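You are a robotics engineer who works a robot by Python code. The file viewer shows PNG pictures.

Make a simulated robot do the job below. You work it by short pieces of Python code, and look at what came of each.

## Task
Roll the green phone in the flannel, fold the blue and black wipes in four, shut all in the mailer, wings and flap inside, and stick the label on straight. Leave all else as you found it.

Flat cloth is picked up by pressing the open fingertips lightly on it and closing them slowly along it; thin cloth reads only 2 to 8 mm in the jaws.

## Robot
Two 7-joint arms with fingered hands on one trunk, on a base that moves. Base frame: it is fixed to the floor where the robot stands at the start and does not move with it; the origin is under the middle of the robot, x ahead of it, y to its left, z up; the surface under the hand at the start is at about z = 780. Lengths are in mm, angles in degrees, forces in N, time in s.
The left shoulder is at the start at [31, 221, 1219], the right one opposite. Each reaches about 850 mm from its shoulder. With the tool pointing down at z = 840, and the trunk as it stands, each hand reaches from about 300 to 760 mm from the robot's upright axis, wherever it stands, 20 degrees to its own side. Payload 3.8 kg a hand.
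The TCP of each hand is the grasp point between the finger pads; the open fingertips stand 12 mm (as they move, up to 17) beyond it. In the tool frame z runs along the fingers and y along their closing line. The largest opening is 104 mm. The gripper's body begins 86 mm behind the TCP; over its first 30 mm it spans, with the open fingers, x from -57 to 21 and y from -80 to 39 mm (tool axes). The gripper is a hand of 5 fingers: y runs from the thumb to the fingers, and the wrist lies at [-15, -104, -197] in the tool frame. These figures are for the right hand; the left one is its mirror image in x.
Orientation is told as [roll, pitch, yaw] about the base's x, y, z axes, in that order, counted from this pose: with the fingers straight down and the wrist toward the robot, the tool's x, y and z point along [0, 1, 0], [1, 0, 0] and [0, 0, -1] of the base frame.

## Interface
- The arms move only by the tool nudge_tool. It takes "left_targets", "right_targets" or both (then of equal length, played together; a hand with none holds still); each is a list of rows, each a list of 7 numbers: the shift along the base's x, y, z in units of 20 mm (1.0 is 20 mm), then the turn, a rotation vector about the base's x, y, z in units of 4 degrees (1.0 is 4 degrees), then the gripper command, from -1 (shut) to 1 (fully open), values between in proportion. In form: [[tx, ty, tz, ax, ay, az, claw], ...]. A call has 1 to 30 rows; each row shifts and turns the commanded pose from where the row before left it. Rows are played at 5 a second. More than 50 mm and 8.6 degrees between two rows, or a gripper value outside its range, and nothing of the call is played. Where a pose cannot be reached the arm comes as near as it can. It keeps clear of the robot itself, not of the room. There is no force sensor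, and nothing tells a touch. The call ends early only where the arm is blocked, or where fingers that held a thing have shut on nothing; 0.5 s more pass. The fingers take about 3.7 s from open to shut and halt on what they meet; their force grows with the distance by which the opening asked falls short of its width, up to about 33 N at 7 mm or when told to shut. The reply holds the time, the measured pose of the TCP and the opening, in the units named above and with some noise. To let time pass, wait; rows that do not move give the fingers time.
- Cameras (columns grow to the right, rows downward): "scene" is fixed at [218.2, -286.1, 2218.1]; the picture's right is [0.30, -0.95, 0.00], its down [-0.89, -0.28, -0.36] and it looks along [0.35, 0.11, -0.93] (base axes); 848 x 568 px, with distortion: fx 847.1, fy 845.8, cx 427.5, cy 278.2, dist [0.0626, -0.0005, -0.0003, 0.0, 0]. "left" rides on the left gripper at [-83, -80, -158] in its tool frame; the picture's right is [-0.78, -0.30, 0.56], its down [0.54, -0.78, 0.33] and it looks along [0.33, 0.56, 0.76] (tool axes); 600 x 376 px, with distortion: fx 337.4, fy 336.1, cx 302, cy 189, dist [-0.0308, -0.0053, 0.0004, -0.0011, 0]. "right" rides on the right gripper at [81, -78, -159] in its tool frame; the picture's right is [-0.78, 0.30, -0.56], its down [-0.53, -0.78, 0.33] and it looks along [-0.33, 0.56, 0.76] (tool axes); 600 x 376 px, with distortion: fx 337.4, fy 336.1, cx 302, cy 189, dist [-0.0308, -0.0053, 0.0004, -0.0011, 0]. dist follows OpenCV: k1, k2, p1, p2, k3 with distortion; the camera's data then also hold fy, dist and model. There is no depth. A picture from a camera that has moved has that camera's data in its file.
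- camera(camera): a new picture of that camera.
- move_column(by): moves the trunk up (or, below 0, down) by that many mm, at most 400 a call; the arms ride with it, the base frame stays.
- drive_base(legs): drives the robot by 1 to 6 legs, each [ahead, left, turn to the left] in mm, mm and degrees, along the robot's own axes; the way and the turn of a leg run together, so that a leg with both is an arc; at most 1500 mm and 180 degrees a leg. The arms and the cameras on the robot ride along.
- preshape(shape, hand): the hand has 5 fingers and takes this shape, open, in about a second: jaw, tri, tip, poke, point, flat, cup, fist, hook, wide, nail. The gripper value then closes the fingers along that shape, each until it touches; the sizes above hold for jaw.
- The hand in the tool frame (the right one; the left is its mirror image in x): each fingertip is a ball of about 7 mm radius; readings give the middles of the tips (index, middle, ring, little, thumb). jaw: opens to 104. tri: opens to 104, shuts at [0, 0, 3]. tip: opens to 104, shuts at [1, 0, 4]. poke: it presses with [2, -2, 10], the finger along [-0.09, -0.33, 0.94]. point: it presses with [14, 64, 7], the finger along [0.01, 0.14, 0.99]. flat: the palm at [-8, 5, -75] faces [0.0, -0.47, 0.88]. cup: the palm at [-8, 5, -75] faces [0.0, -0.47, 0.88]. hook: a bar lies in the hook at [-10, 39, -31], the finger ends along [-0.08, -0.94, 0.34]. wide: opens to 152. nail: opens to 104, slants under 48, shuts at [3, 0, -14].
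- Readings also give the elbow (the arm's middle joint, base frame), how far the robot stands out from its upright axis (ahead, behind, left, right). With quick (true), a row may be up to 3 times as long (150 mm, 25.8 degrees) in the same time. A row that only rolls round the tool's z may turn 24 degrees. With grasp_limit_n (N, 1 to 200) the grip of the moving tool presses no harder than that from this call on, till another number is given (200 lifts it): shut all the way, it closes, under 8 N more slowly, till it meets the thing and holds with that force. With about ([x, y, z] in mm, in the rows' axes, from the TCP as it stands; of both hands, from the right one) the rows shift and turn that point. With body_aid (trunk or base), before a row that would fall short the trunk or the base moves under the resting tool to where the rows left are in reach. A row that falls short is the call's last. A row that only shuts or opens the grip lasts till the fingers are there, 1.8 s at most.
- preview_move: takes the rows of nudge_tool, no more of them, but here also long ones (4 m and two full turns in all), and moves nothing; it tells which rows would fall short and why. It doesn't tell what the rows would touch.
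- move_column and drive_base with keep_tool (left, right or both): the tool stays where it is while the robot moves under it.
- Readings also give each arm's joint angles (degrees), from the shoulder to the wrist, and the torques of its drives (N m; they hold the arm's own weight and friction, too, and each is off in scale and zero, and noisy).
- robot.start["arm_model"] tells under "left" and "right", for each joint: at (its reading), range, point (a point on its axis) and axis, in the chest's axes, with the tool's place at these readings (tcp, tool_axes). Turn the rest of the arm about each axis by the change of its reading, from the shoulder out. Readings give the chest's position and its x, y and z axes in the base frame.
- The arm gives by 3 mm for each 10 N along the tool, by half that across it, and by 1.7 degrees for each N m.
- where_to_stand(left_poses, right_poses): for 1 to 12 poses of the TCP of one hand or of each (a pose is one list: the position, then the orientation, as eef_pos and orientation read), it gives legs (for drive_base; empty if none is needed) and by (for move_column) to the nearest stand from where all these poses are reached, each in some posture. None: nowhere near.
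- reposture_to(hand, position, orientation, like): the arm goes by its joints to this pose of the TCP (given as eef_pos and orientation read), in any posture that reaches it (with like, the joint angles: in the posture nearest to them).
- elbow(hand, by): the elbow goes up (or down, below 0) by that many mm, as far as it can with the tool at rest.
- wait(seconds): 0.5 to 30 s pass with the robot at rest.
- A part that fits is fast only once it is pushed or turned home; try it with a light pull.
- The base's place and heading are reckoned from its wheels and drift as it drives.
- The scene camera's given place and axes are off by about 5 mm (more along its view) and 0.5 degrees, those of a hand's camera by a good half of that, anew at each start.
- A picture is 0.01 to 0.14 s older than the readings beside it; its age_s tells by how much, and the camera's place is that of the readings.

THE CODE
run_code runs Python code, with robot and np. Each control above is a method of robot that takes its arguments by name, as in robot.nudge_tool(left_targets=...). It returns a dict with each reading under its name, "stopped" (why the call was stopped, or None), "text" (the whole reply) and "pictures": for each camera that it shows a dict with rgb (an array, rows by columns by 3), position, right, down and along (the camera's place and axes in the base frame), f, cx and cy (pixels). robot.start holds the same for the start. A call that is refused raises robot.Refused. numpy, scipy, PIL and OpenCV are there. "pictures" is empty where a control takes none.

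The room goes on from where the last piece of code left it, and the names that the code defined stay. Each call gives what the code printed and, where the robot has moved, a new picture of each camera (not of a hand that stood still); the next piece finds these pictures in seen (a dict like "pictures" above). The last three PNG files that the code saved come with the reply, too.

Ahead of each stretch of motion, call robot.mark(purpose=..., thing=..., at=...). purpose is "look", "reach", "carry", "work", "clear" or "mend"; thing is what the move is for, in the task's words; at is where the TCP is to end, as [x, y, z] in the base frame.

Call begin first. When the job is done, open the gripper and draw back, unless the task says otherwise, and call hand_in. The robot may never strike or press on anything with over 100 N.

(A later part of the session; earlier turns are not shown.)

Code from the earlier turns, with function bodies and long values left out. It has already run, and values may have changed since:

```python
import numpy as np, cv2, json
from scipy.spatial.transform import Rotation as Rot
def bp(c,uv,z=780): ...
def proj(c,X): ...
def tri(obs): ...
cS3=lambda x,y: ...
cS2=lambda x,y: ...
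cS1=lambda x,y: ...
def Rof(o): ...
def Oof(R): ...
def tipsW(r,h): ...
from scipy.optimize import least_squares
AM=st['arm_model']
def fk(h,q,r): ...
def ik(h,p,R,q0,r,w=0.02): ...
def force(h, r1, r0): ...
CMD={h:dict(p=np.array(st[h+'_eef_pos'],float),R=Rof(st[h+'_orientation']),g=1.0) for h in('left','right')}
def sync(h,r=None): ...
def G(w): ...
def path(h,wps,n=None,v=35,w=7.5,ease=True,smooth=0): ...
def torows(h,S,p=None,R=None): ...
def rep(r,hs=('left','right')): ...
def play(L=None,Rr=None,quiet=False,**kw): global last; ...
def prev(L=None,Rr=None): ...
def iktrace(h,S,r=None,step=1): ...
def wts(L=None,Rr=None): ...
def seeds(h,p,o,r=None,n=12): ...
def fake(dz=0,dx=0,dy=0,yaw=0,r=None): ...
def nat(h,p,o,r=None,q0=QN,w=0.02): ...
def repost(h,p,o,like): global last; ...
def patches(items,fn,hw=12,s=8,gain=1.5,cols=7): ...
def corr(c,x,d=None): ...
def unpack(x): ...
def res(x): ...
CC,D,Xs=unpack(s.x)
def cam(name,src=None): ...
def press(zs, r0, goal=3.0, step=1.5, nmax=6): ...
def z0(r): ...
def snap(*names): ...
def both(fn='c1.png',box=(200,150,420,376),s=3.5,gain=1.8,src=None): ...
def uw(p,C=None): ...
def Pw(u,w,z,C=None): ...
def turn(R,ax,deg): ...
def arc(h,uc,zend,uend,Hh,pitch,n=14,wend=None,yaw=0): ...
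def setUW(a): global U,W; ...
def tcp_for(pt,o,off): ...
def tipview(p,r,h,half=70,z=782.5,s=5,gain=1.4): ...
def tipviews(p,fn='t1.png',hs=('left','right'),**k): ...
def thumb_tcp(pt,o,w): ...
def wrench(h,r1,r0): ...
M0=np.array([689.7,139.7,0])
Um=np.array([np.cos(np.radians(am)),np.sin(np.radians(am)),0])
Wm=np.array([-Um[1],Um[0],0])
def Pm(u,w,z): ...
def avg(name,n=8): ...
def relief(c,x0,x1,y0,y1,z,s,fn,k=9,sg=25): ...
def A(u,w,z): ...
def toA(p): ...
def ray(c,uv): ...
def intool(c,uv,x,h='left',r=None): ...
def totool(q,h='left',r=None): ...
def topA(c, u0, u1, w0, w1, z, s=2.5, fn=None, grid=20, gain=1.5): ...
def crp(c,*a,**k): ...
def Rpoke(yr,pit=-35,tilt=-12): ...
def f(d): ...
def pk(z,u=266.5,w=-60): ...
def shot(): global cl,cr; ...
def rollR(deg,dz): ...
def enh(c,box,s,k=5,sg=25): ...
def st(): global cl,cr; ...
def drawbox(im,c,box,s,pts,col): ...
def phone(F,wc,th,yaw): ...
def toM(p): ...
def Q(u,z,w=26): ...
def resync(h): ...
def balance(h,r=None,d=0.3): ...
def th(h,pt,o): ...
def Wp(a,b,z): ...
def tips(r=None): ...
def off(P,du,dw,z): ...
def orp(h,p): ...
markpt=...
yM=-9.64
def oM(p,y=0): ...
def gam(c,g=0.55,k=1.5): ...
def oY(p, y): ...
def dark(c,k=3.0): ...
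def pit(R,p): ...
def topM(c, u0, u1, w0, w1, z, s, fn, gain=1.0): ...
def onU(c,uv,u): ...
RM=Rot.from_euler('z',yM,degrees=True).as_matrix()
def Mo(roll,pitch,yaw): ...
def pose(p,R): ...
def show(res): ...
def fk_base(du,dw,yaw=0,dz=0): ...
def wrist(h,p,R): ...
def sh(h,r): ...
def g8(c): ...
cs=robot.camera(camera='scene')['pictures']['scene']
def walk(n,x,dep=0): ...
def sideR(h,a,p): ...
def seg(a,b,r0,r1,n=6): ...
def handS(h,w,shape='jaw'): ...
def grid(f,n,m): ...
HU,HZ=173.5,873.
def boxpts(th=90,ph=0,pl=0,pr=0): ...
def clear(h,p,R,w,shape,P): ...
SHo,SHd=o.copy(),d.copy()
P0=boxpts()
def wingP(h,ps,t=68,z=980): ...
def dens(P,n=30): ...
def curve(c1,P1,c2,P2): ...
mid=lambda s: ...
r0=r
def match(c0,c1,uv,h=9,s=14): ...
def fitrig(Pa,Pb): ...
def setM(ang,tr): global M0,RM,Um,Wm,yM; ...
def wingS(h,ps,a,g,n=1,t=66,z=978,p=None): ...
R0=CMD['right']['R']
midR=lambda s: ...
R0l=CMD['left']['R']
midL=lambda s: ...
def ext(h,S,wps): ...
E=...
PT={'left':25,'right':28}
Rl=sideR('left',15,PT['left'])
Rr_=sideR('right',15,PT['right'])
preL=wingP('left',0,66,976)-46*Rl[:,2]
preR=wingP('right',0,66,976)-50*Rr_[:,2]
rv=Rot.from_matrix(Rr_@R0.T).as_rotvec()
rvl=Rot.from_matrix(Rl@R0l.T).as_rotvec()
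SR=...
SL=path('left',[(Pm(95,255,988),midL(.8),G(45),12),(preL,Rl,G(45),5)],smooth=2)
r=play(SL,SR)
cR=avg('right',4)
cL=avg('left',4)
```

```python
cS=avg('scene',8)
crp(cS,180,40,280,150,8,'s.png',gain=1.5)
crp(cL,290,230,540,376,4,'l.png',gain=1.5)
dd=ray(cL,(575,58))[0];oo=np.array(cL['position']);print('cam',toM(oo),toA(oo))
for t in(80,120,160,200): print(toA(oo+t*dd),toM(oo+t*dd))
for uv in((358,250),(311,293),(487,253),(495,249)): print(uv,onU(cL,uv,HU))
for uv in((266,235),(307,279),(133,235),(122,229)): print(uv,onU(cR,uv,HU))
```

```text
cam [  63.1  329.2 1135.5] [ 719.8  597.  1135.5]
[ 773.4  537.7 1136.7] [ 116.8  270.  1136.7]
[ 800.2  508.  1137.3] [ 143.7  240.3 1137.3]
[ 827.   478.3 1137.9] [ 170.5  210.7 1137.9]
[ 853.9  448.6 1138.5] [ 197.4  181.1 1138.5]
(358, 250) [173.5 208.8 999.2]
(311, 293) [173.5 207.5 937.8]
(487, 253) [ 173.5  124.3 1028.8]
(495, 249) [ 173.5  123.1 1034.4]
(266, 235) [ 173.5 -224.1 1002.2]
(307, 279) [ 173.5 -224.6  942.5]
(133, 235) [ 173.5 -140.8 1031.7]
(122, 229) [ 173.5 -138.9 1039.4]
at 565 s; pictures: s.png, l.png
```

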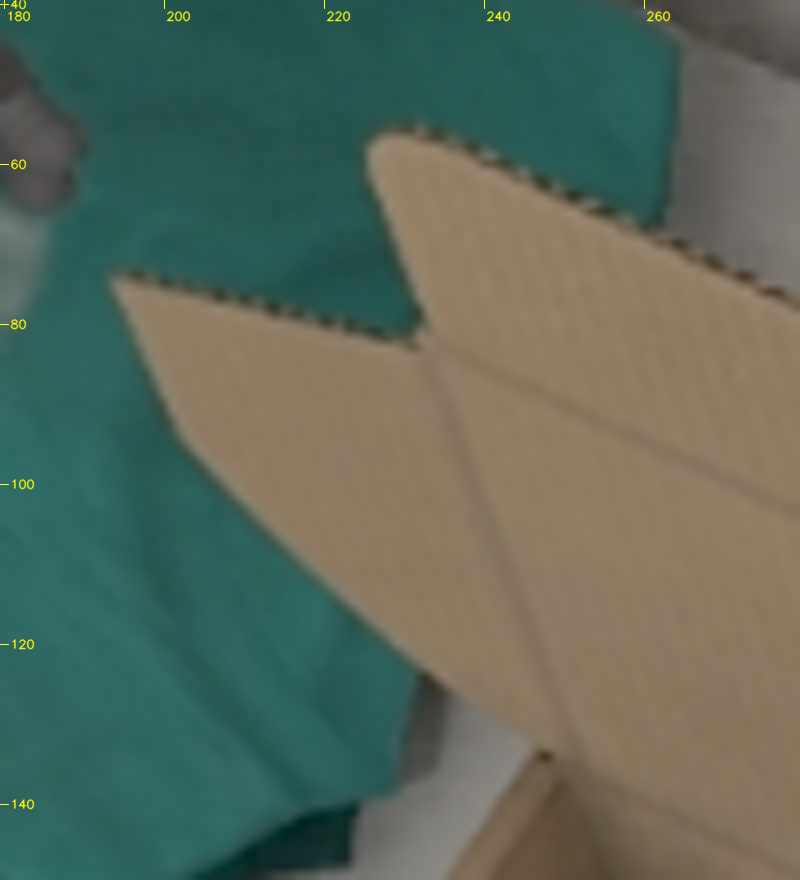

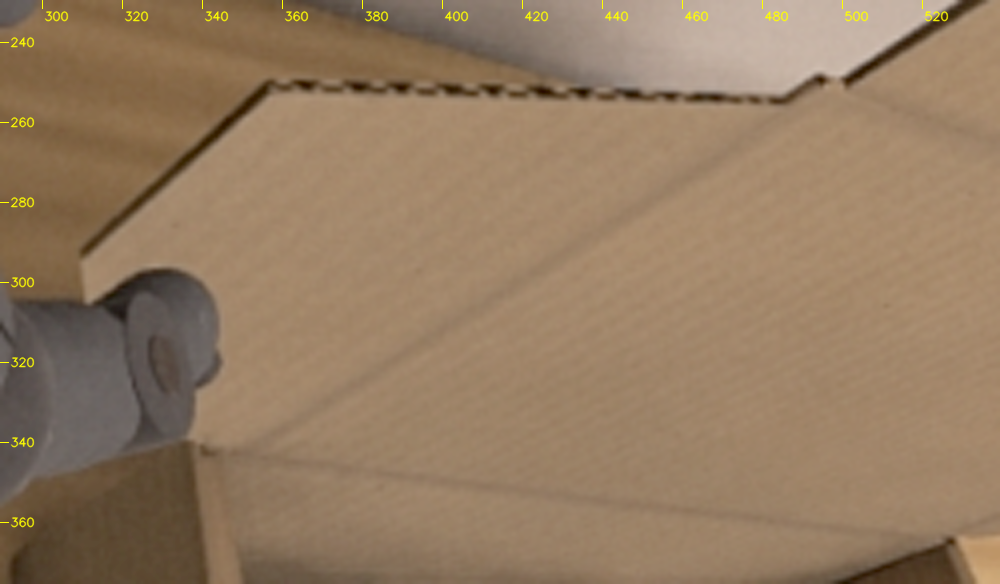

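```python
markpt(cL,list(tipsW(r,'left')),(240,160,400,360),4.5,'l.png',1.6)
markpt(cR,list(tipsW(r,'right')),(240,160,400,360),4.5,'r.png',1.6)
for uv in((194,73.5),(231.5,82.5),(202,93)): print(uv,onU(cS,uv,HU))
for a,b in(((194,73.5),(357,250)),((231.5,82.5),(486,254)),((202,93),(310,293)),((247.5,134),(341,342))):
    X,e=tri([(cS,a),(cL,b)]);print(toM(X),e)
print(toM(bp(cL,(341,342),875)),toM(bp(cL,(527,365),875)),toM(bp(cR,(268,328),875)),toM(bp(cR,(70,346),875)))
print(CC)
```

```text
(194, 73.5) [ 173.5  218.9 1005.5]
(231.5, 82.5) [ 173.5  138.5 1034.6]
(202, 93) [173.5 220.6 947. ]
[ 169.7  216.3 1007.6] [2.6, 2.6]
[ 169.6  136.5 1035.6] [3.1, 3.1]
[168.3 216.7 952.2] [2.6, 2.6]
[167.  142.4 876.9] [2.3, 2.3]
[165.3 141.7 875. ] [ 160.7 -136.8  875. ] [ 168.6 -154.2  875. ] [170.3 134.6 875. ]
{'S': array([-1.39605920e+00, -4.27620617e-01,  6.01647275e+00,  7.61414082e-02,
        4.08507755e-03, -1.50690118e-02]), 'L': array([-4.2024294 , -4.13956638,  1.13244534, -0.07350497,  0.30461627,
        0.26328144]), 'R': array([ 2.67701743,  1.82311926, -4.70593765, -0.20485261,  0.16211708,
       -0.05374077])}
at 565 s; pictures: l.png, r.png
```

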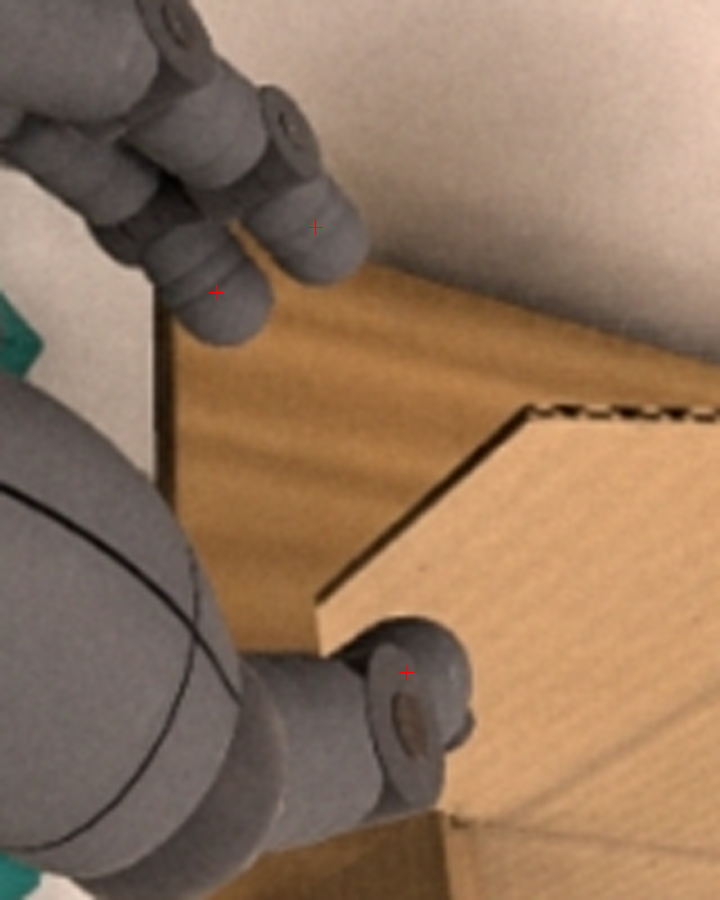

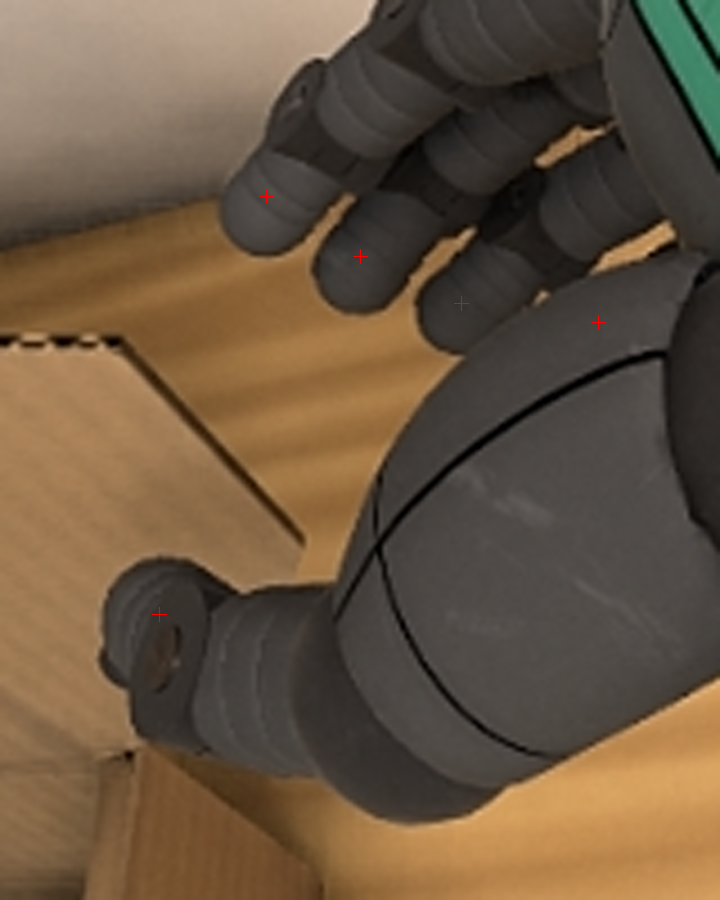

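```python
def fitoff(c,obs):
    f=lambda x:np.concatenate([proj(c,Pm(*(np.array(P)+x)))-uv for P,uv in obs])
    s=least_squares(f,np.zeros(3));return s.x.round(1),s.fun.round(1)
oL=fitoff(cL,[((HU,221.5,1003.5),(357,250)),((HU,221.5,944),(310,293)),((HU,138,1033),(486,254)),((HU-1,141,875),(341,342)),((HU-1,-141,875),(527,365))]);print(oL)
oR=fitoff(cR,[((HU,-221.5,1003.5),(267,235.5)),((HU,-221.5,944),(308,280)),((HU,-138,1033),(133,235)),((HU-1,-141,875),(266,328)),((HU-1,141,875),(70,346))]);print(oR)
```

```text
(array([-4.3, -7.4, -1.6]), array([-2.4,  1.9, -3.4,  1.4,  0.8,  0.7,  5.9, -1.9,  1.5, -5.4]))
(array([-2.2, -5.8,  0.2]), array([ 1.8,  0.1,  1.3,  0.1,  0.3,  0.6, -4.6, -1.2, -0.5, -0. ]))
at 565 s; pictures: none, as the robot has not moved
```

```python
OFF={'left':np.array([-4.3,-7.4,-1.6]),'right':np.array([-2.2,-5.8,0.2])}
def wP(h,ps,t=67,z=975): return wingP(h,ps,t,z)+RM@OFF[h]
SL=path('left',[(wP('left',0),None,G(26),4)]);SR=path('right',[(wP('right',0),None,G(26),4)])
r=play(SL,SR,quiet=True)
r=play(path('left',[(None,None,-1,1)]),path('right',[(None,None,-1,1)]),grasp_limit_n=7)
print(r['left_gripper_width'],r['right_gripper_width'])
```

```text
left [892.2, 315.5, 972.7] [-65.2, 0.0, 4.9] w 0.3 err [ 0.5 -1.  -0.7] q [77, 80, -44, 88, 128, -45, 29]
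right [826.2, -80.6, 974.3] [62.0, -0.2, -24.6] w 0.8 err [ 0.9 -0.2 -0.9] q [123, 57, -95, 113, 60, -33, 116]
0.3 0.8
at 569 s; pictures: scene, right, left
```

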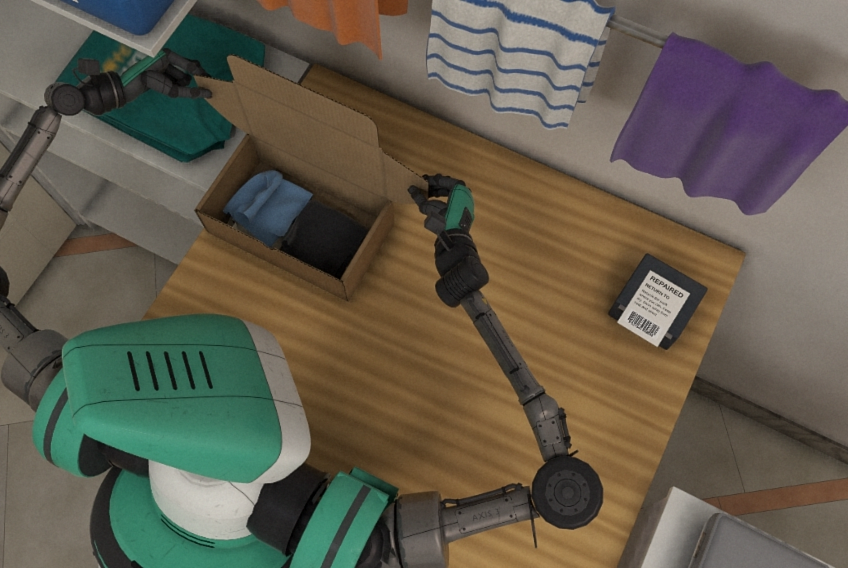

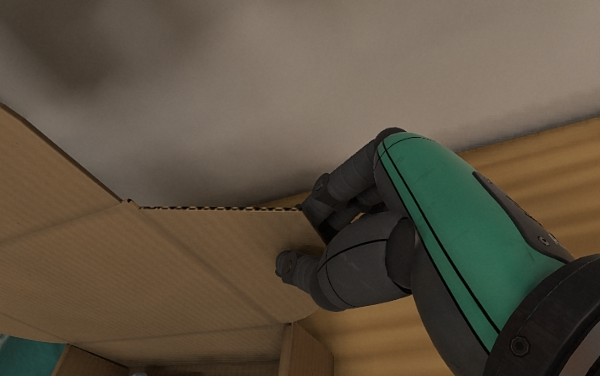

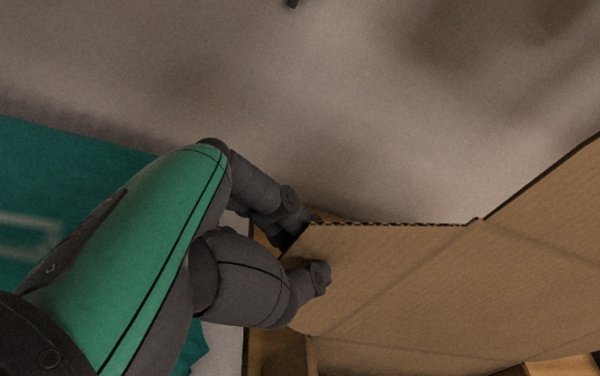

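```python
def wS(h,ps,a,g=None,n=1,t=67,z=975): return (wP(h,ps,t,z),sideR(h,a,PT[h]),g,n)
robot.mark(purpose='work',thing='mailer wings',at=[float(a) for a in wP('right',75)])
SS={h:path(h,[wS(h,ps,15+ps*.42,t=67-ps*.02) for ps in(4,9,15,21,27,33,40)]) for h in('left','right')}
r=play(SS['left'],SS['right'])
print(r['left_gripper_width'],r['right_gripper_width'])
cS=avg('scene',4);crp(cS,130,30,480,320,2.8,'s.png',gain=1.4)
```

```text
left [847.1, 310.7, 973.2] [-64.9, 0.0, 22.4] w 0.0 err [ 0.1  3.  -0.2] q [74, 100, -49, 115, 102, -23, 70]
right [786.8, -62.0, 975.3] [62.3, 0.1, -42.0] w 0.2 err [ 0.6 -4.9  0.1] q [121, 54, -90, 128, 38, -62, 146]
0.0 0.2
at 571 s; pictures: scene, right, left, s.png
```

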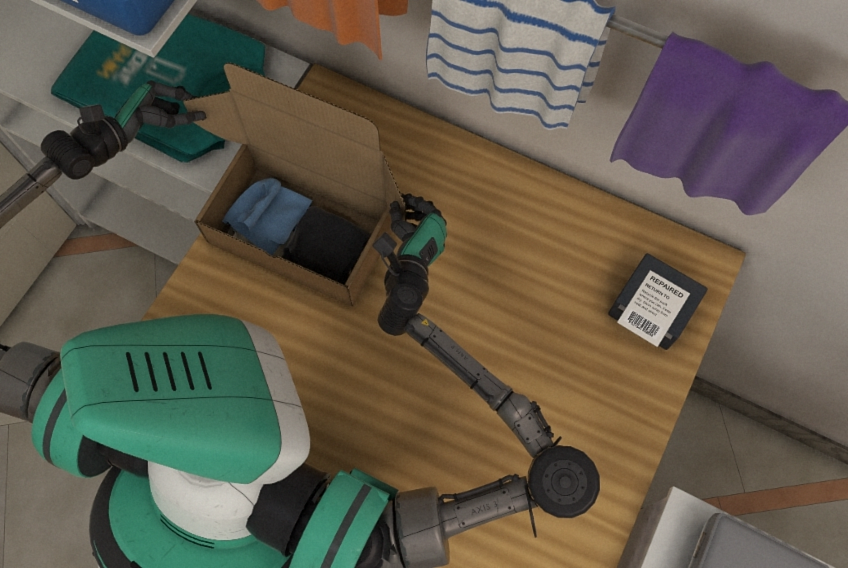

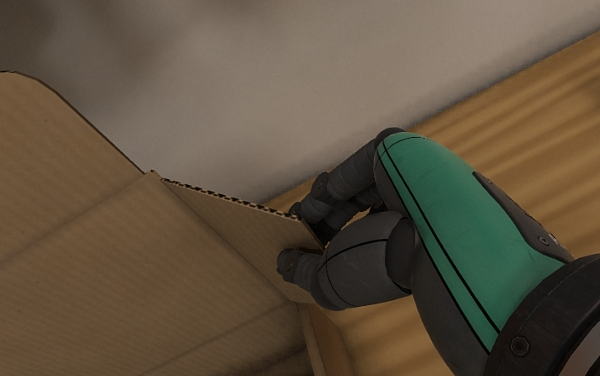

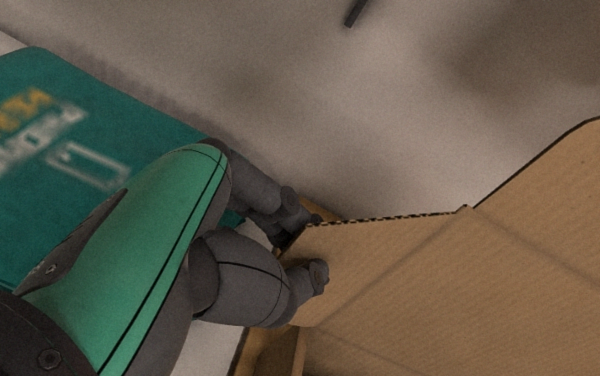

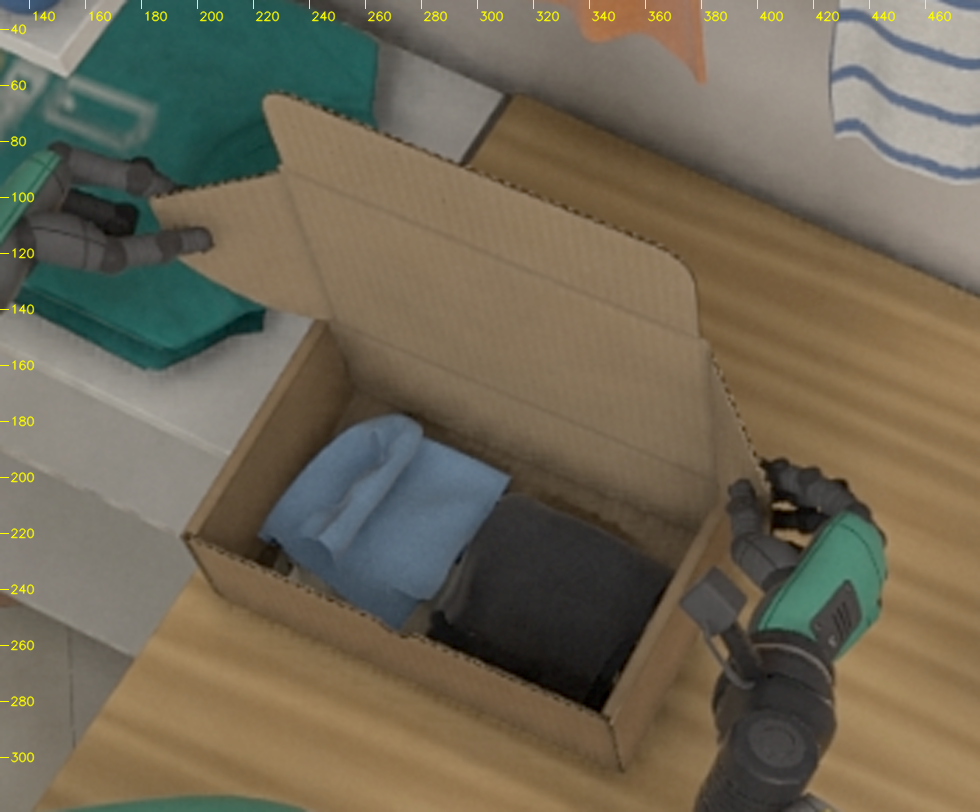

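```python
cS=avg('scene',8);cR=avg('right',6);cL=avg('left',6)
crp(cR,220,220,380,376,5.5,'r.png',gain=2.0)
crp(cL,240,220,400,376,5.5,'l.png',gain=1.7)
crp(cS,170,50,270,160,8,'s.png',gain=1.4)
r1=r
for uv,z in(((196.5,220.5),875),((344.5,286),875),((352,304),781),((248,144),875),((229,90),1035),((183.5,99.5),1004),((382,153),1035),((400,193),1004)): print(uv,toM(bp(cS,uv,z)))
for h in('left','right'): print(h,toM(r[h+'_eef_pos']),toM(CMD[h]['p']),r[h+'_joint torques'],[toM(p) for p in tipsW(r,h)])
rr=robot.camera(camera='scene');print([k for k in rr.keys()]);print(rr['text'][:900])
```

```text
(196.5, 220.5) [-17.2 131.4 875. ]
(344.5, 286) [  -6.  -155.3  875. ]
(352, 304) [  -2.9 -159.1  781. ]
(248, 144) [153.1 132.1 875. ]
(229, 90) [ 159.3  134.4 1035. ]
(183.5, 99.5) [ 123.4  207.7 1004. ]
(382, 153) [ 171.4 -140.5 1035. ]
(400, 193) [ 135.7 -190.5 1004. ]
left [126.2 181.3 973.2] [126.6 178.3 973.4] [9.01, 3.35, 12.19, 2.13, 0.81, 1.73, -0.25] [array([135.9, 177.4, 980.2]), array([132.2, 185.8, 963.8]), array([ 85.2, 238.5, 978.5]), array([ 80.2, 245.7, 969. ]), array([121.2, 176. , 972.6])]
right [ 130.2 -196.2  975.3] [ 128.7 -191.5  975.2] [11.01, -4.58, 6.8, 0.57, -0.76, 1.37, -0.05] [array([ 138.1, -193.9,  979.4]), array([ 134. , -200.6,  964.8]), array([ 128. , -211.6,  951.3]), array([ 115.8, -224.2,  942.7]), array([ 126.2, -189.7,  973.1])]
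['stopped', 'text', 'taken', 'pictures']
taken
at 571 s; pictures: r.png, l.png, s.png
```

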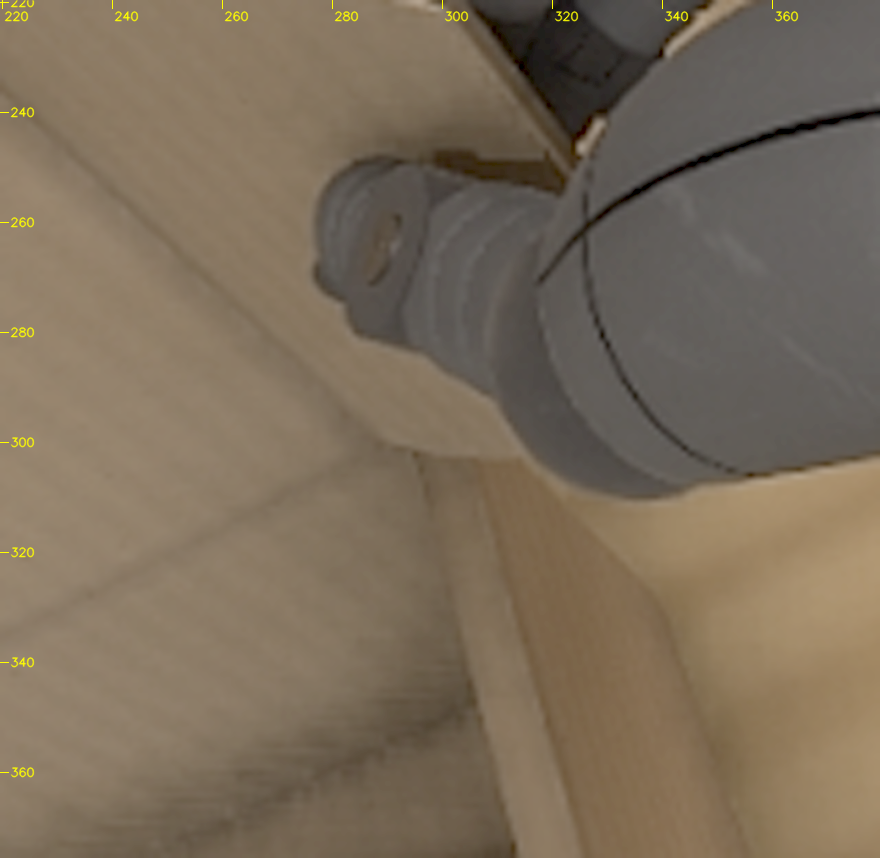

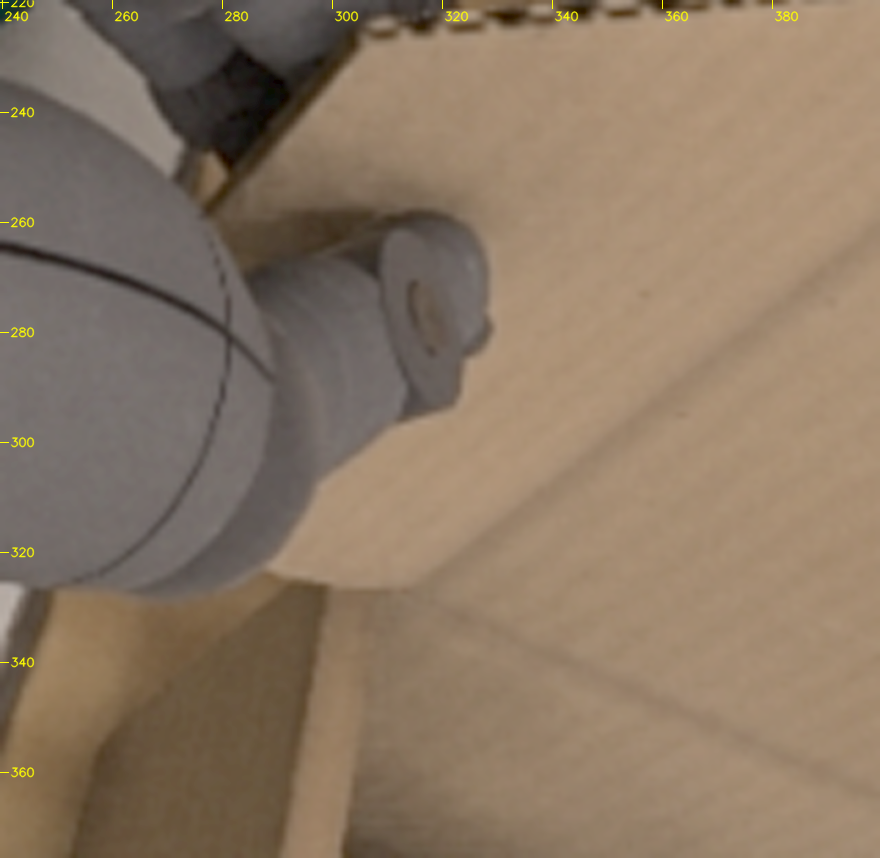

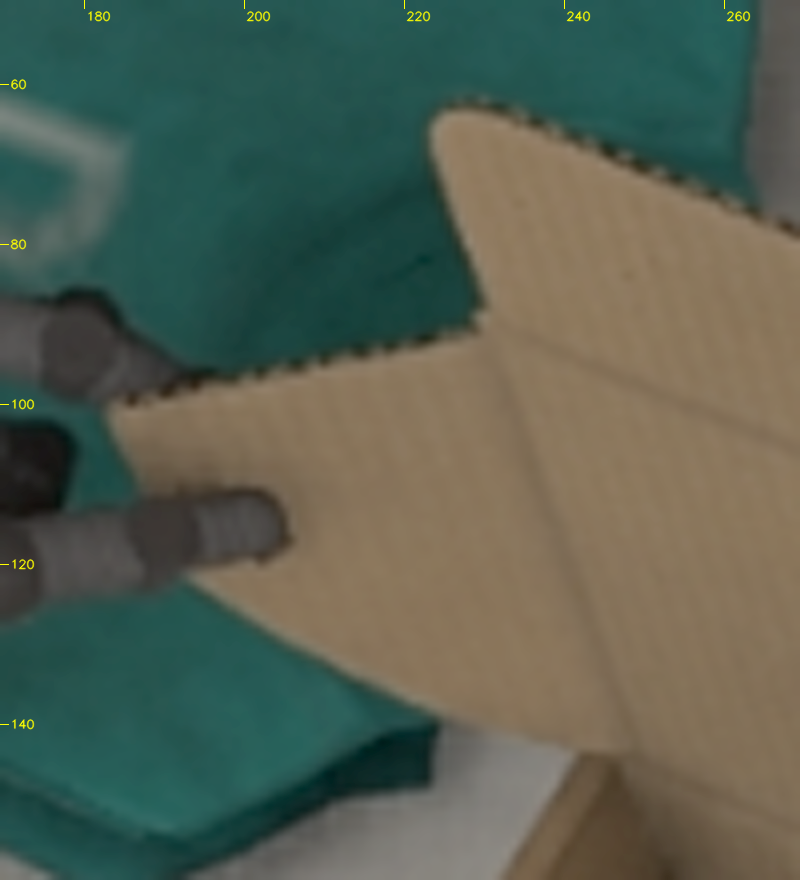

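```python
RD=[];seenid=set()
def walk2(n,x,dep=0):
    if dep>3: return
    if isinstance(x,dict):
        if 'left_joint torques' in x and 'chest axes' in x:
            key=(x.get('t'),tuple(x['left_joint torques']))
            if key not in seenid: seenid.add(key);RD.append((n,x))
        else:
            for k,v in list(x.items())[:60]:
                if isinstance(v,(dict,list,tuple)): walk2(n+'['+repr(k)+']',v,dep+1)
    elif isinstance(x,(list,tuple)) and len(x)<300:
        for k,v in enumerate(x):
            if isinstance(v,(dict,list,tuple)): walk2(n+'[%d]'%k,v,dep+1)
for n,x in list(globals().items()):
    if not n.startswith('__') and n not in('found','RD','D'): walk2(n,x)
walk2('start',robot.start)
for n,x in RD: print(n,x.get('t'),np.round(x['left_joint angles']),x['left_joint torques'],np.round(x['right_joint angles']),x['right_joint torques'])
for h in('left','right'):
    p,R,pts,axs=fk(h,r1[h+'_joint angles'],r1);J=np.cross(axs,(p-pts)/1000.);print(h,'tau per 10 N outward',(-J@(Wm*(10 if h=='left' else -10))).round(2))
```

```text
last 571.0 [ 74. 100. -49. 115. 102. -23.  70.] [9.01, 3.35, 12.19, 2.13, 0.81, 1.73, -0.25] [121.  54. -90. 128.  38. -62. 146.] [11.01, -4.58, 6.8, 0.57, -0.76, 1.37, -0.05]
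r_1 3.8 [ 66.   8. -68.  96.  26. -98.  70.] [18.45, -2.73, 8.9, 3.53, -1.05, 0.44, -0.07] [ 63.  46. -56.  57.  30. -94. 101.] [14.74, 5.48, 3.99, 2.51, -0.75, -0.1, -0.09]
r_2 6.0 [ 46.  77. -57. 130.  73. -48.   0.] [11.28, 4.87, 9.3, 1.79, -0.11, 0.98, 0.0] [ 59.  38. -57.  41.  27. -81. 102.] [14.65, 5.89, 2.75, 2.98, -0.71, -0.2, -0.02]
rs[1] 7.0 [ 46.  76. -57. 130.  73. -48.   1.] [10.81, 4.88, 9.39, 2.2, 0.01, 1.06, -0.07] [ 59.  36. -57.  39.  27. -80. 102.] [15.22, 4.77, 2.53, 2.62, -0.71, -0.15, -0.06]
rs[2] 7.4 [ 46.  76. -57. 130.  73. -48.   1.] [10.66, 5.17, 9.46, 2.19, 0.0, 1.05, -0.05] [ 59.  36. -58.  38.  27. -80. 102.] [14.53, 4.49, 2.39, 2.22, -0.63, 0.03, -0.12]
rs[3] 7.8 [ 46.  76. -57. 130.  73. -48.   1.] [10.61, 4.95, 9.24, 2.05, -0.02, 1.05, -0.06] [ 59.  36. -58.  38.  27. -80. 102.] [13.38, 3.87, 2.39, 1.91, -0.31, 0.1, -0.02]
r_3 15.2 [ 46.  76. -57. 130.  73. -48.   1.] [10.82, 5.1, 9.49, 2.13, 0.02, 1.06, -0.04] [ 48.  37. -78. 111.  13. -82.  86.] [11.57, 1.11, 5.8, 5.33, -0.93, 0.1, -0.05]
r_4 20.6 [ 39.  50. -69. 122.  41. -50.  13.] [12.36, 1.9, 8.29, 5.36, -0.04, 1.02, -0.03] [ 44.  76. -84. 135.  21. -41.  49.] [6.02, 5.73, 4.2, 4.58, -0.44, 0.59, -0.03]
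TIPS[0][1] 0.0 [ 66.   8. -68.  96.  26. -98.  70.] [18.42, -2.41, 8.97, 3.6, -1.02, 0.4, -0.05] [ 28. 138. -61. 128. -43.  10. 154.] [2.99, 10.64, 4.04, -2.62, 0.14, -0.72, 0.0]
r0 551.1 [ 73.  86. -42.  90. 151. -66. -18.] [11.39, 7.07, 11.09, 0.25, 1.35, 0.6, -0.14] [104.  -1. -77.  67.  94. -66. -25.] [15.4, -1.39, 6.39, 1.08, 0.26, 0.76, -0.07]
rb 224.2 [ 45.  24. -75. 123.  -9. -96.  75.] [11.91, -1.48, 6.44, 5.76, -1.27, 0.35, -0.06] [  54.   66.  -73.  108.  150.  -47. -107.] [9.81, 5.82, 5.51, 3.71, 0.84, -0.12, -0.03]
rA 241.7 [  52.   20.  -61.  120.   15. -102.   63.] [15.27, -2.44, 7.48, 5.07, -1.28, 0.69, -0.02] [ 73.  77. -73. 107. 128. -53. -67.] [9.42, 4.48, 6.79, 1.44, 0.72, 0.42, -0.05]
LOG[0] 349.9 [ 35.  27. -48. 125.   8. -96.  54.] [11.92, 0.38, 5.68, 5.4, -0.93, 0.69, -0.04] [ 75.  62. -85. 128.  35. -66.  68.] [9.73, 2.29, 5.71, 2.96, -0.71, 0.32, -0.06]
LOG[1] 350.7 [ 34.  28. -48. 126.   7. -96.  55.] [12.29, -0.01, 5.63, 5.42, -0.78, 0.58, -0.11] [ 75.  62. -85. 128.  35. -66.  68.] [9.89, 2.84, 5.89, 2.64, -0.66, 0.4, -0.05]
LOG[2] 352.5 [ 34.  28. -48. 126.   6. -96.  55.] [9.76, 0.71, 3.66, 4.19, -0.26, 0.11, -0.05] [ 74.  62. -85. 128.  34. -65.  68.] [8.12, 1.47, 4.12, 2.13, -0.04, 0.0, -0.17]
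LOG[3] 354.0 [ 34.  28. -48. 126.   6. -96.  55.] [10.68, 0.56, 4.63, 5.24, -0.74, 0.64, -0.01] [ 74.  62. -85. 128.  34. -65.  68.] [8.9, 1.87, 4.9, 2.41, -0.21, 0.15, -0.07]
LOG[4] 355.8 [ 35.  27. -48. 124.   6. -95.  54.] [10.03, -0.18, 3.78, 3.62, 0.1, 0.1, -0.19] [ 74.  62. -85. 127.  34. -65.  68.] [8.63, 1.69, 4.45, 2.35, -0.28, 0.08, -0.07]
LOG[5] 361.6 [ 34.  27. -48. 124.   6. -95.  54.] [9.95, 0.42, 3.76, 4.7, 0.01, 0.13, -0.14] [ 74.  62. -85. 128.  34. -65.  68.] [8.38, 2.35, 4.6, 2.23, -0.3, 0.15, -0.09]
LOG[6] 363.6 [ 34.  27. -48. 124.   6. -95.  54.] [9.52, 0.53, 3.54, 4.15, 0.07, -0.15, -0.19] [ 74.  62. -85. 128.  34. -65.  68.] [7.43, 3.05, 3.47, 1.34, -0.01, -0.34, -0.16]
LOG[7] 366.8 [  59.   28.  -56.  135.   28. -115.   70.] [13.38, -0.27, 7.57, 2.5, -0.81, 0.47, -0.15] [ 84.  73. -74. 142.  54. -76.  64.] [7.71, 1.18, 5.36, 0.79, -0.75, 0.47, -0.11]
LOG[8] 371.1 [ 62.  19. -55.  89.  38. -96.  51.] [18.61, -0.43, 7.81, 4.76, -0.55, 0.48, -0.01] [ 81.  46. -79.  93.  68. -72.  40.] [14.35, 1.88, 6.51, 1.92, -0.26, 0.4, -0.03]
LOG[9] 373.9 [ 59.  30. -54. 116.  27. -98.  60.] [16.84, -0.39, 8.22, 3.53, -0.79, 0.43, -0.14] [ 82.  66. -78. 120.  53. -64.  51.] [10.48, 2.29, 7.09, 1.49, -0.6, 0.61, 0.0]
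LOG[10] 394.9 [ 71.  22. -70.  83.  87. -65. -43.] [17.81, 0.04, 7.64, 2.53, 0.01, 0.11, -0.15] [ 79.  80. -72. 122.  62. -58.  39.] [9.35, 3.43, 6.96, 1.07, -0.35, 0.61, -0.04]
LOG[11] 397.2 [ 71.  22. -70.  83.  87. -65. -43.] [16.95, -0.43, 6.86, 2.56, 0.22, 0.18, -0.14] [ 79.  80. -72. 122.  62. -58.  39.] [9.43, 3.18, 6.92, 0.74, -0.43, 0.59, -0.04]
LOG[12] 399.0 [ 75.  23. -67.  86.  88. -71. -39.] [20.38, -1.3, 10.2, 2.94, 0.8, 0.72, -0.14] [ 79.  80. -72. 122.  62. -58.  39.] [9.19, 3.01, 7.13, 1.21, -0.36, 0.64, -0.02]
LOG[13] 402.3 [ 83.  37. -63. 107.  71. -73.  14.] [18.1, 0.06, 10.76, 1.75, -0.23, 1.06, -0.06] [ 79.  80. -72. 122.  62. -58.  39.] [8.8, 3.18, 6.57, 0.98, -0.37, 0.65, -0.03]
LOG[14] 405.3 [ 75.  73. -57. 115.  63. -71.  41.] [14.51, 3.28, 11.11, 0.22, -0.68, 0.7, -0.1] [ 79.  80. -72. 122.  62. -58.  39.] [8.9, 2.98, 6.8, 0.97, -0.4, 0.56, -0.03]
LOG[15] 408.8 [ 76.  51. -62.  83.  55. -61.  30.] [19.02, 3.25, 10.76, 2.44, -0.61, 1.07, 0.0] [ 78.  80. -73. 122.  62. -58.  39.] [8.84, 3.6, 6.79, 0.68, -0.34, 0.68, -0.05]
LOG[16] 411.3 [ 75.  44. -64.  69.  50. -48.  28.] [21.51, 3.09, 9.99, 2.95, -0.48, 1.08, 0.0] [ 78.  80. -73. 122.  62. -58.  39.] [9.1, 3.89, 6.69, 1.29, -0.4, 0.62, -0.01]
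LOG[17] 414.0 [ 81.  53. -58.  80.  60. -63.  23.] [19.79, 2.28, 10.69, 1.96, -0.26, 0.94, -0.13] [ 78.  80. -73. 122.  62. -58.  39.] [9.45, 3.42, 7.11, 0.99, -0.3, 0.54, -0.06]
LOG[18] 443.9 [ 62.  23. -70. 105.  23. -84.  63.] [14.69, -0.61, 7.2, 3.74, -0.28, 0.19, -0.13] [ 35.  62. -41. 126.  31. -71.  56.] [6.83, 7.16, 4.4, 3.22, -0.24, 0.13, -0.09]
LOG[19] 447.4 [ 62.  24. -71. 107.  21. -83.  64.] [13.88, -1.02, 6.37, 2.97, -0.32, 0.11, -0.2] [ 34.  63. -41. 126.  30. -70.  58.] [6.57, 6.42, 3.32, 2.74, 0.04, -0.1, -0.13]
LOG[20] 450.5 [  68.   26.  -63.  122.   31. -100.   64.] [16.73, -0.82, 8.93, 2.49, -0.88, 0.39, -0.14] [ 43.  67. -33. 139.  44. -86.  59.] [8.74, 5.33, 5.6, 1.89, -0.62, 0.35, -0.09]
LOG[21] 454.9 [ 72.   9. -60.  68.  45. -85.  41.] [21.09, -1.23, 7.44, 4.58, -0.42, 0.54, 0.01] [ 59.  39. -45.  89.  47. -89.  34.] [13.73, 3.59, 5.58, 4.51, -0.29, 0.48, 0.02]
LOG[22] 458.4 [ 64.  32. -63. 113.  25. -82.  57.] [17.45, -0.07, 9.61, 3.46, -0.97, 0.64, -0.09] [ 36.  72. -32. 122.  46. -57.  41.] [9.07, 7.72, 6.68, 2.51, -0.45, 0.62, -0.06]
LOG[23] 476.6 [ 77.   9. -72.  61.  93. -67. -56.] [19.57, -1.38, 6.63, 3.03, 0.58, 0.42, -0.08] [ 38.  82. -28. 119.  67. -59.  27.] [8.41, 9.26, 6.85, 1.33, -0.31, 0.71, -0.07]
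LOG[24] 485.2 [ 78.   3. -71.  51.  95. -70. -64.] [19.93, -1.67, 6.37, 2.29, 0.4, 0.34, -0.21] [ 38.  82. -28. 119.  67. -59.  27.] [8.57, 9.53, 6.93, 0.97, -0.28, 0.67, -0.05]
LOG[25] 488.6 [ 78.   3. -71.  51.  95. -70. -64.] [19.31, -1.72, 5.53, 2.69, 0.31, 0.39, -0.16] [ 38.  82. -28. 119.  67. -59.  27.] [8.67, 9.27, 6.93, 1.35, -0.24, 0.75, -0.04]
LOG[26] 490.6 [ 83.   5. -71.  56.  97. -73. -59.] [21.65, -0.87, 8.35, 3.14, 0.78, 0.64, -0.02] [ 38.  82. -28. 118.  67. -59.  27.] [8.72, 9.22, 7.2, 1.11, -0.25, 0.73, -0.03]
LOG[27] 495.3 [ 88.  56. -72. 116.  56. -80.  59.] [16.59, 0.38, 10.49, 0.22, -0.84, 0.52, -0.11] [ 38.  82. -28. 119.  67. -59.  27.] [8.46, 9.46, 6.86, 1.21, -0.26, 0.67, -0.03]
LOG[28] 499.2 [ 80.  35. -76.  74.  38. -51.  50.] [22.25, 0.84, 10.24, 2.13, -0.84, 0.81, -0.01] [ 38.  82. -28. 118.  67. -59.  27.] [8.43, 9.2, 7.27, 0.99, -0.22, 0.68, -0.08]
LOG[29] 502.1 [ 89.  49. -71.  87.  58. -66.  38.] [20.77, 0.64, 11.12, 0.89, -0.54, 0.76, -0.14] [ 38.  82. -28. 118.  67. -58.  27.] [9.07, 9.44, 6.94, 1.35, -0.26, 0.7, -0.01]
r0L 432.6 [ 63.  23. -70. 106.  24. -85.  63.] [16.73, -1.67, 9.03, 4.37, -1.11, 0.45, 0.0] [ 33.  92. -56. 138.   8. -21.  67.] [6.11, 8.68, 5.31, 3.23, -0.18, 0.36, -0.1]
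left tau per 10 N outward [-0.   -4.13  0.46  5.    0.77  0.07 -0.01]
right tau per 10 N outward [ 0.   -4.79  0.68  2.81  0.3   1.98  0.01]
at 571 s; pictures: none, as the robot has not moved
```

```python
def frames(h,q,r):
    m=AM[h];R=np.eye(3);t=np.zeros(3);Rs=[];pts=[];axs=[]
    for i in range(7):
        p=np.array(m['point'][i]);a=np.array(m['axis'][i]);a=a/np.linalg.norm(a)
        pts.append(R@p+t);axs.append(R@a)
        Ri=Rot.from_rotvec(a*np.radians(q[i]-m['at'][i])).as_matrix()
        t=t+R@(p-Ri@p);R=R@Ri;Rs.append(R)
    C=np.array(r['chest axes']).T
    return np.array(pts)@C.T/1000,np.array(axs)@C.T,[C@x for x in Rs]
def regr(h,r):
    pts,axs,Rs=frames(h,r[h+'_joint angles'],r);Y=np.zeros((7,35));up=np.array([0,0,9.81])
    for i in range(7):
        for j in range(i,7):
            Y[i,4*j]=axs[i]@np.cross(pts[j]-pts[i],up)
            for k in range(3): Y[i,4*j+1+k]=0.1*axs[i]@np.cross(Rs[j][:,k],up)
        Y[i,28+i]=0.3
    return Y
SG=np.array([.6,.6,.4,.4,.12,.12,.06]);GM={}
for h in('left','right'):
    Ys=[regr(h,x)/SG[:,None] for n,x in RD[1:]];ts=[np.array(x[h+'_joint torques'])/SG for n,x in RD[1:]]
    wt=np.ones(len(Ys))
    for it_ in range(8):
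        Am=np.concatenate([y*w_ for y,w_ in zip(Ys,wt)]+[np.eye(35)*.3]);bm=np.concatenate([t*w_ for t,w_ in zip(ts,wt)]+[np.zeros(35)])
        x=np.linalg.lstsq(Am,bm,rcond=None)[0];res=np.array([np.sqrt(np.mean((y@x-t)**2)) for y,t in zip(Ys,ts)]);wt=1/np.sqrt(1+(res/1.)**4)
    GM[h]=x;print(h,np.median(res))
def Fext(h,r):
    dt=np.array(r[h+'_joint torques'])-regr(h,r)@GM[h]
    p,R,pts,axs=fk(h,r[h+'_joint angles'],r);J=np.cross(axs,(p-pts)/1000.)
    F=-np.linalg.lstsq(J/SG[:,None],dt/SG,rcond=None)[0]
    return (RM.T@F).round(1),(dt+J@F).round(2)
for h in('left','right'): print(h,Fext(h,r1),Fext(h,r0))
```

```text
left 0.8228317103888863
right 0.5437769868356734
left (array([ 0.4,  8. , -0.8]), array([-1.55,  0.25,  0.22, -0.36,  0.24,  0.09, -0.08])) (array([-0.2,  0.8,  0.4]), array([-0.71,  0.26,  0.19,  0.09,  0.  ,  0.02,  0.02]))
right (array([-1.9, -7.2,  0. ]), array([ 0.04, -0.92, -0.13,  0.25,  0.03, -0.12,  0.15])) (array([-0.4, -0.4,  0.5]), array([-0.01, -0.79,  0.18, -0.57,  0.01, -0.05, -0.01]))
at 571 s; pictures: none, as the robot has not moved
```

```python
M00=np.array([689.7,139.7,0.]);yM0=-9.64
def locate(c,pts=(((205,213),875),((349,283),875),((354,299),785),((275,250),875),((213,232),785)),thr=.8,s=26,apply=True):
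    global M0,Um,Wm,RM,yM
    Pa=[];Pb=[]
    for uv,z in pts:
        q,sc=match(cs,c,uv,s=s);print(uv,q,round(float(sc),2))
        if sc>thr: Pa.append(bp(c,uv,z)[:2]);Pb.append(bp(c,q,z)[:2])
    Pa=np.array(Pa);Pb=np.array(Pb);an,t=fitrig(Pa,Pb);Rz=Rot.from_euler('z',an,degrees=True).as_matrix()
    print('res',(Pa@Rz[:2,:2].T+t-Pb).round(1).tolist())
    m=Rz@M00+np.r_[t,0];print('new origin in last frame',toM(m),'dyaw',round(yM0+an-yM,2))
    if apply:
        M0=m;yM=yM0+an;RM=Rot.from_euler('z',yM,degrees=True).as_matrix();Um=RM[:,0].copy();Wm=RM[:,1].copy()
locate(cS)
for h in('left','right'):
    s=1 if h=='left' else -1
    c_=toM(np.array(r1[h+'_eef_pos'])-RM@OFF[h]);v=c_[:2]-[HU+3,s*135]
    print(h,c_,np.hypot(*v).round(1),np.degrees(np.arctan2(-v[0],s*v[1])).round(1))
for uv,z in(((229,90),1035),((183.5,99.5),1004),((382,153),1035),((248,144),875)): print(uv,toM(bp(cS,uv,z)))
```

```text
(205, 213) [198.25 220.5 ] 0.95
(349, 283) [346.25 285.  ] 0.97
(354, 299) [351.5  301.25] 0.8
(275, 250) [270.25 255.  ] 0.97
(213, 232) [207. 240.] 0.94
res [[-0.5, -0.5], [-0.3, -0.1], [0.3, 0.4], [-0.1, -0.5], [0.5, 0.8]]
new origin in last frame [-11.6 -12.    0. ] dyaw 2.64
left [150.9 194.2 974.8] 64.5 23.4
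right [ 135.4 -184.7  975.1] 64.5 39.6
(229, 90) [ 177.5  138.4 1035. ]
(183.5, 99.5) [ 145.   213.3 1004. ]
(382, 153) [ 177.  -136.7 1035. ]
(248, 144) [171.2 136.4 875. ]
at 571 s; pictures: none, as the robot has not moved
```

```python
def wP2(h,ps,t=64.5,z=975,hu=175.5):
    s=1 if h=='left' else -1
    return Pm(hu-t*np.sin(np.radians(ps)),s*(135+t*np.cos(np.radians(ps))),z)+RM@OFF[h]
def wS2(h,ps,a,g=None,n=1,**k): return (wP2(h,ps,**k),sideR(h,a,PT[h]),g,n)
n_=9
SS={'left':path('left',[wS2('left',23.4+(80-23.4)*s,29.2+(54-29.2)*s**.8,hu=176.5-2*s) for s in np.linspace(0,1,n_+1)[1:]]),
    'right':path('right',[wS2('right',39.6+(80-39.6)*s**1.3,34.4+(54-34.4)*s**1.3,hu=176.5-2*s) for s in np.linspace(0,1,n_+1)[1:]])}
iktrace('left',SS['left'],step=4);iktrace('right',SS['right'],step=4)
pv=prev(SS['left'],SS['right'])
```

```text
0 [840. 308. 973.] [-65.  -0.  26.] [ 74. 102. -49. 119.  86. -22.  88.] 0.0 0.0 elbow [ 363.  561. 1031.]
4 [816. 292. 973.] [-65.   0.  38.] [ 81. 104. -54. 133.  50. -34. 129.] 0.0 0.0 elbow [ 349.  562. 1031.]
8 [802. 268. 973.] [-65.   0.  47.] [ 83.  99. -52. 141.  38. -54. 144.] 0.0 0.0 elbow [ 374.  561. 1017.]
0 [785. -60. 975.] [ 62.   0. -43.] [122.  53. -90. 128.  38. -63. 147.] 0.0 0.0 elbow [ 427. -410. 1032.]
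4 [774. -44. 975.] [ 62.   0. -51.] [123.  46. -90. 130.  35. -78. 156.] 0.0 0.0 elbow [ 455. -388. 1041.]
8 [767. -21. 975.] [ 62.   0. -61.] [124.  34. -90. 127.  36. -95. 166.] 0.0 0.0 elbow [ 497. -340. 1054.]
every row is in reach
left fingertips at the last pose, as now bent (base frame): [[812.0, 266.0, 980.0], [806.0, 274.0, 964.0], [748.0, 313.0, 978.0], [740.0, 319.0, 970.0], [798.0, 261.0, 972.0]]
right fingertips at the last pose, as now bent (base frame): [[777.0, -23.0, 979.0], [769.0, -27.0, 964.0], [759.0, -33.0, 950.0], [743.0, -39.0, 942.0], [766.0, -13.0, 973.0]]
at 571 s; pictures: scene
```

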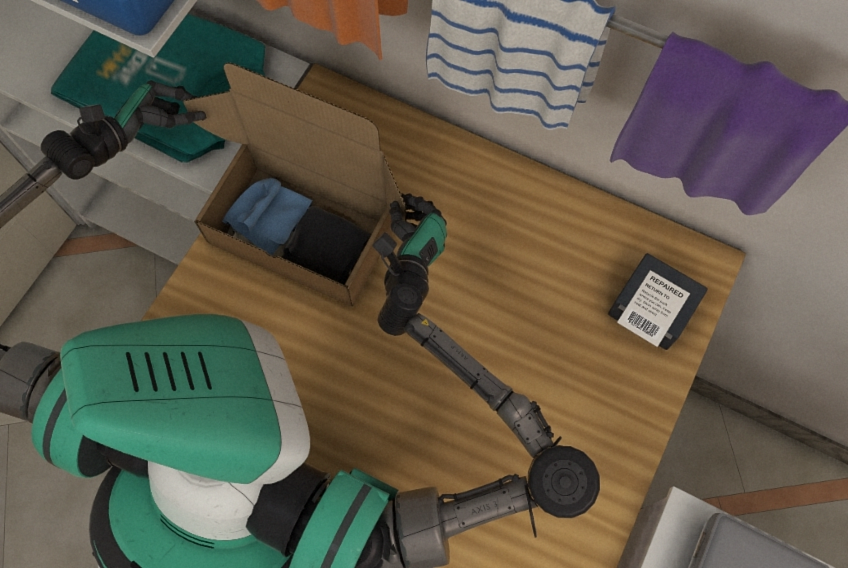

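```python
SS={'left':path('left',[wS2('left',23.4+(78-23.4)*s,29.2+(50-29.2)*s**.7,hu=176.5-2*s) for s in np.linspace(0,1,n_+1)[1:]]),
    'right':path('right',[wS2('right',39.6+(78-39.6)*s**1.3,34.4+(50-34.4)*s**1.3,hu=176.5-2*s) for s in np.linspace(0,1,n_+1)[1:]])}
r=play(SS['left'],SS['right'])
for h in('left','right'): print(h,Fext(h,r)[0],r[h+'_gripper_width'])
cS=avg('scene',4);crp(cS,130,30,480,320,2.8,'s.png',gain=1.4);locate(cS,apply=False)
```

```text
left [803.0, 274.4, 974.8] [-65.4, -0.1, 43.8] w 0.2 err [0.8 4.2 1.4] q [79, 103, -50, 139, 41, -46, 142]
right [767.7, -28.1, 975.1] [62.1, 0.1, -58.1] w 0.5 err [ 0.2 -5.1 -0.1] q [123, 38, -89, 129, 35, -91, 162]
left [-1.5 11.3  4.3] 0.2
right [ 0.3 -8.5 -0.4] 0.5
(205, 213) [199.25 221.75] 0.97
(349, 283) [365.25 309.  ] 0.77
(354, 299) [346.75 310.5 ] 0.5
(275, 250) [271.5 256. ] 0.97
(213, 232) [207.75 241.25] 0.94
res [[-0.6, -0.4], [-0.0, -0.3], [0.6, 0.7]]
new origin in last frame [-0.7 -2.6  0. ] dyaw 0.29
at 573 s; pictures: scene, right, left, s.png
```

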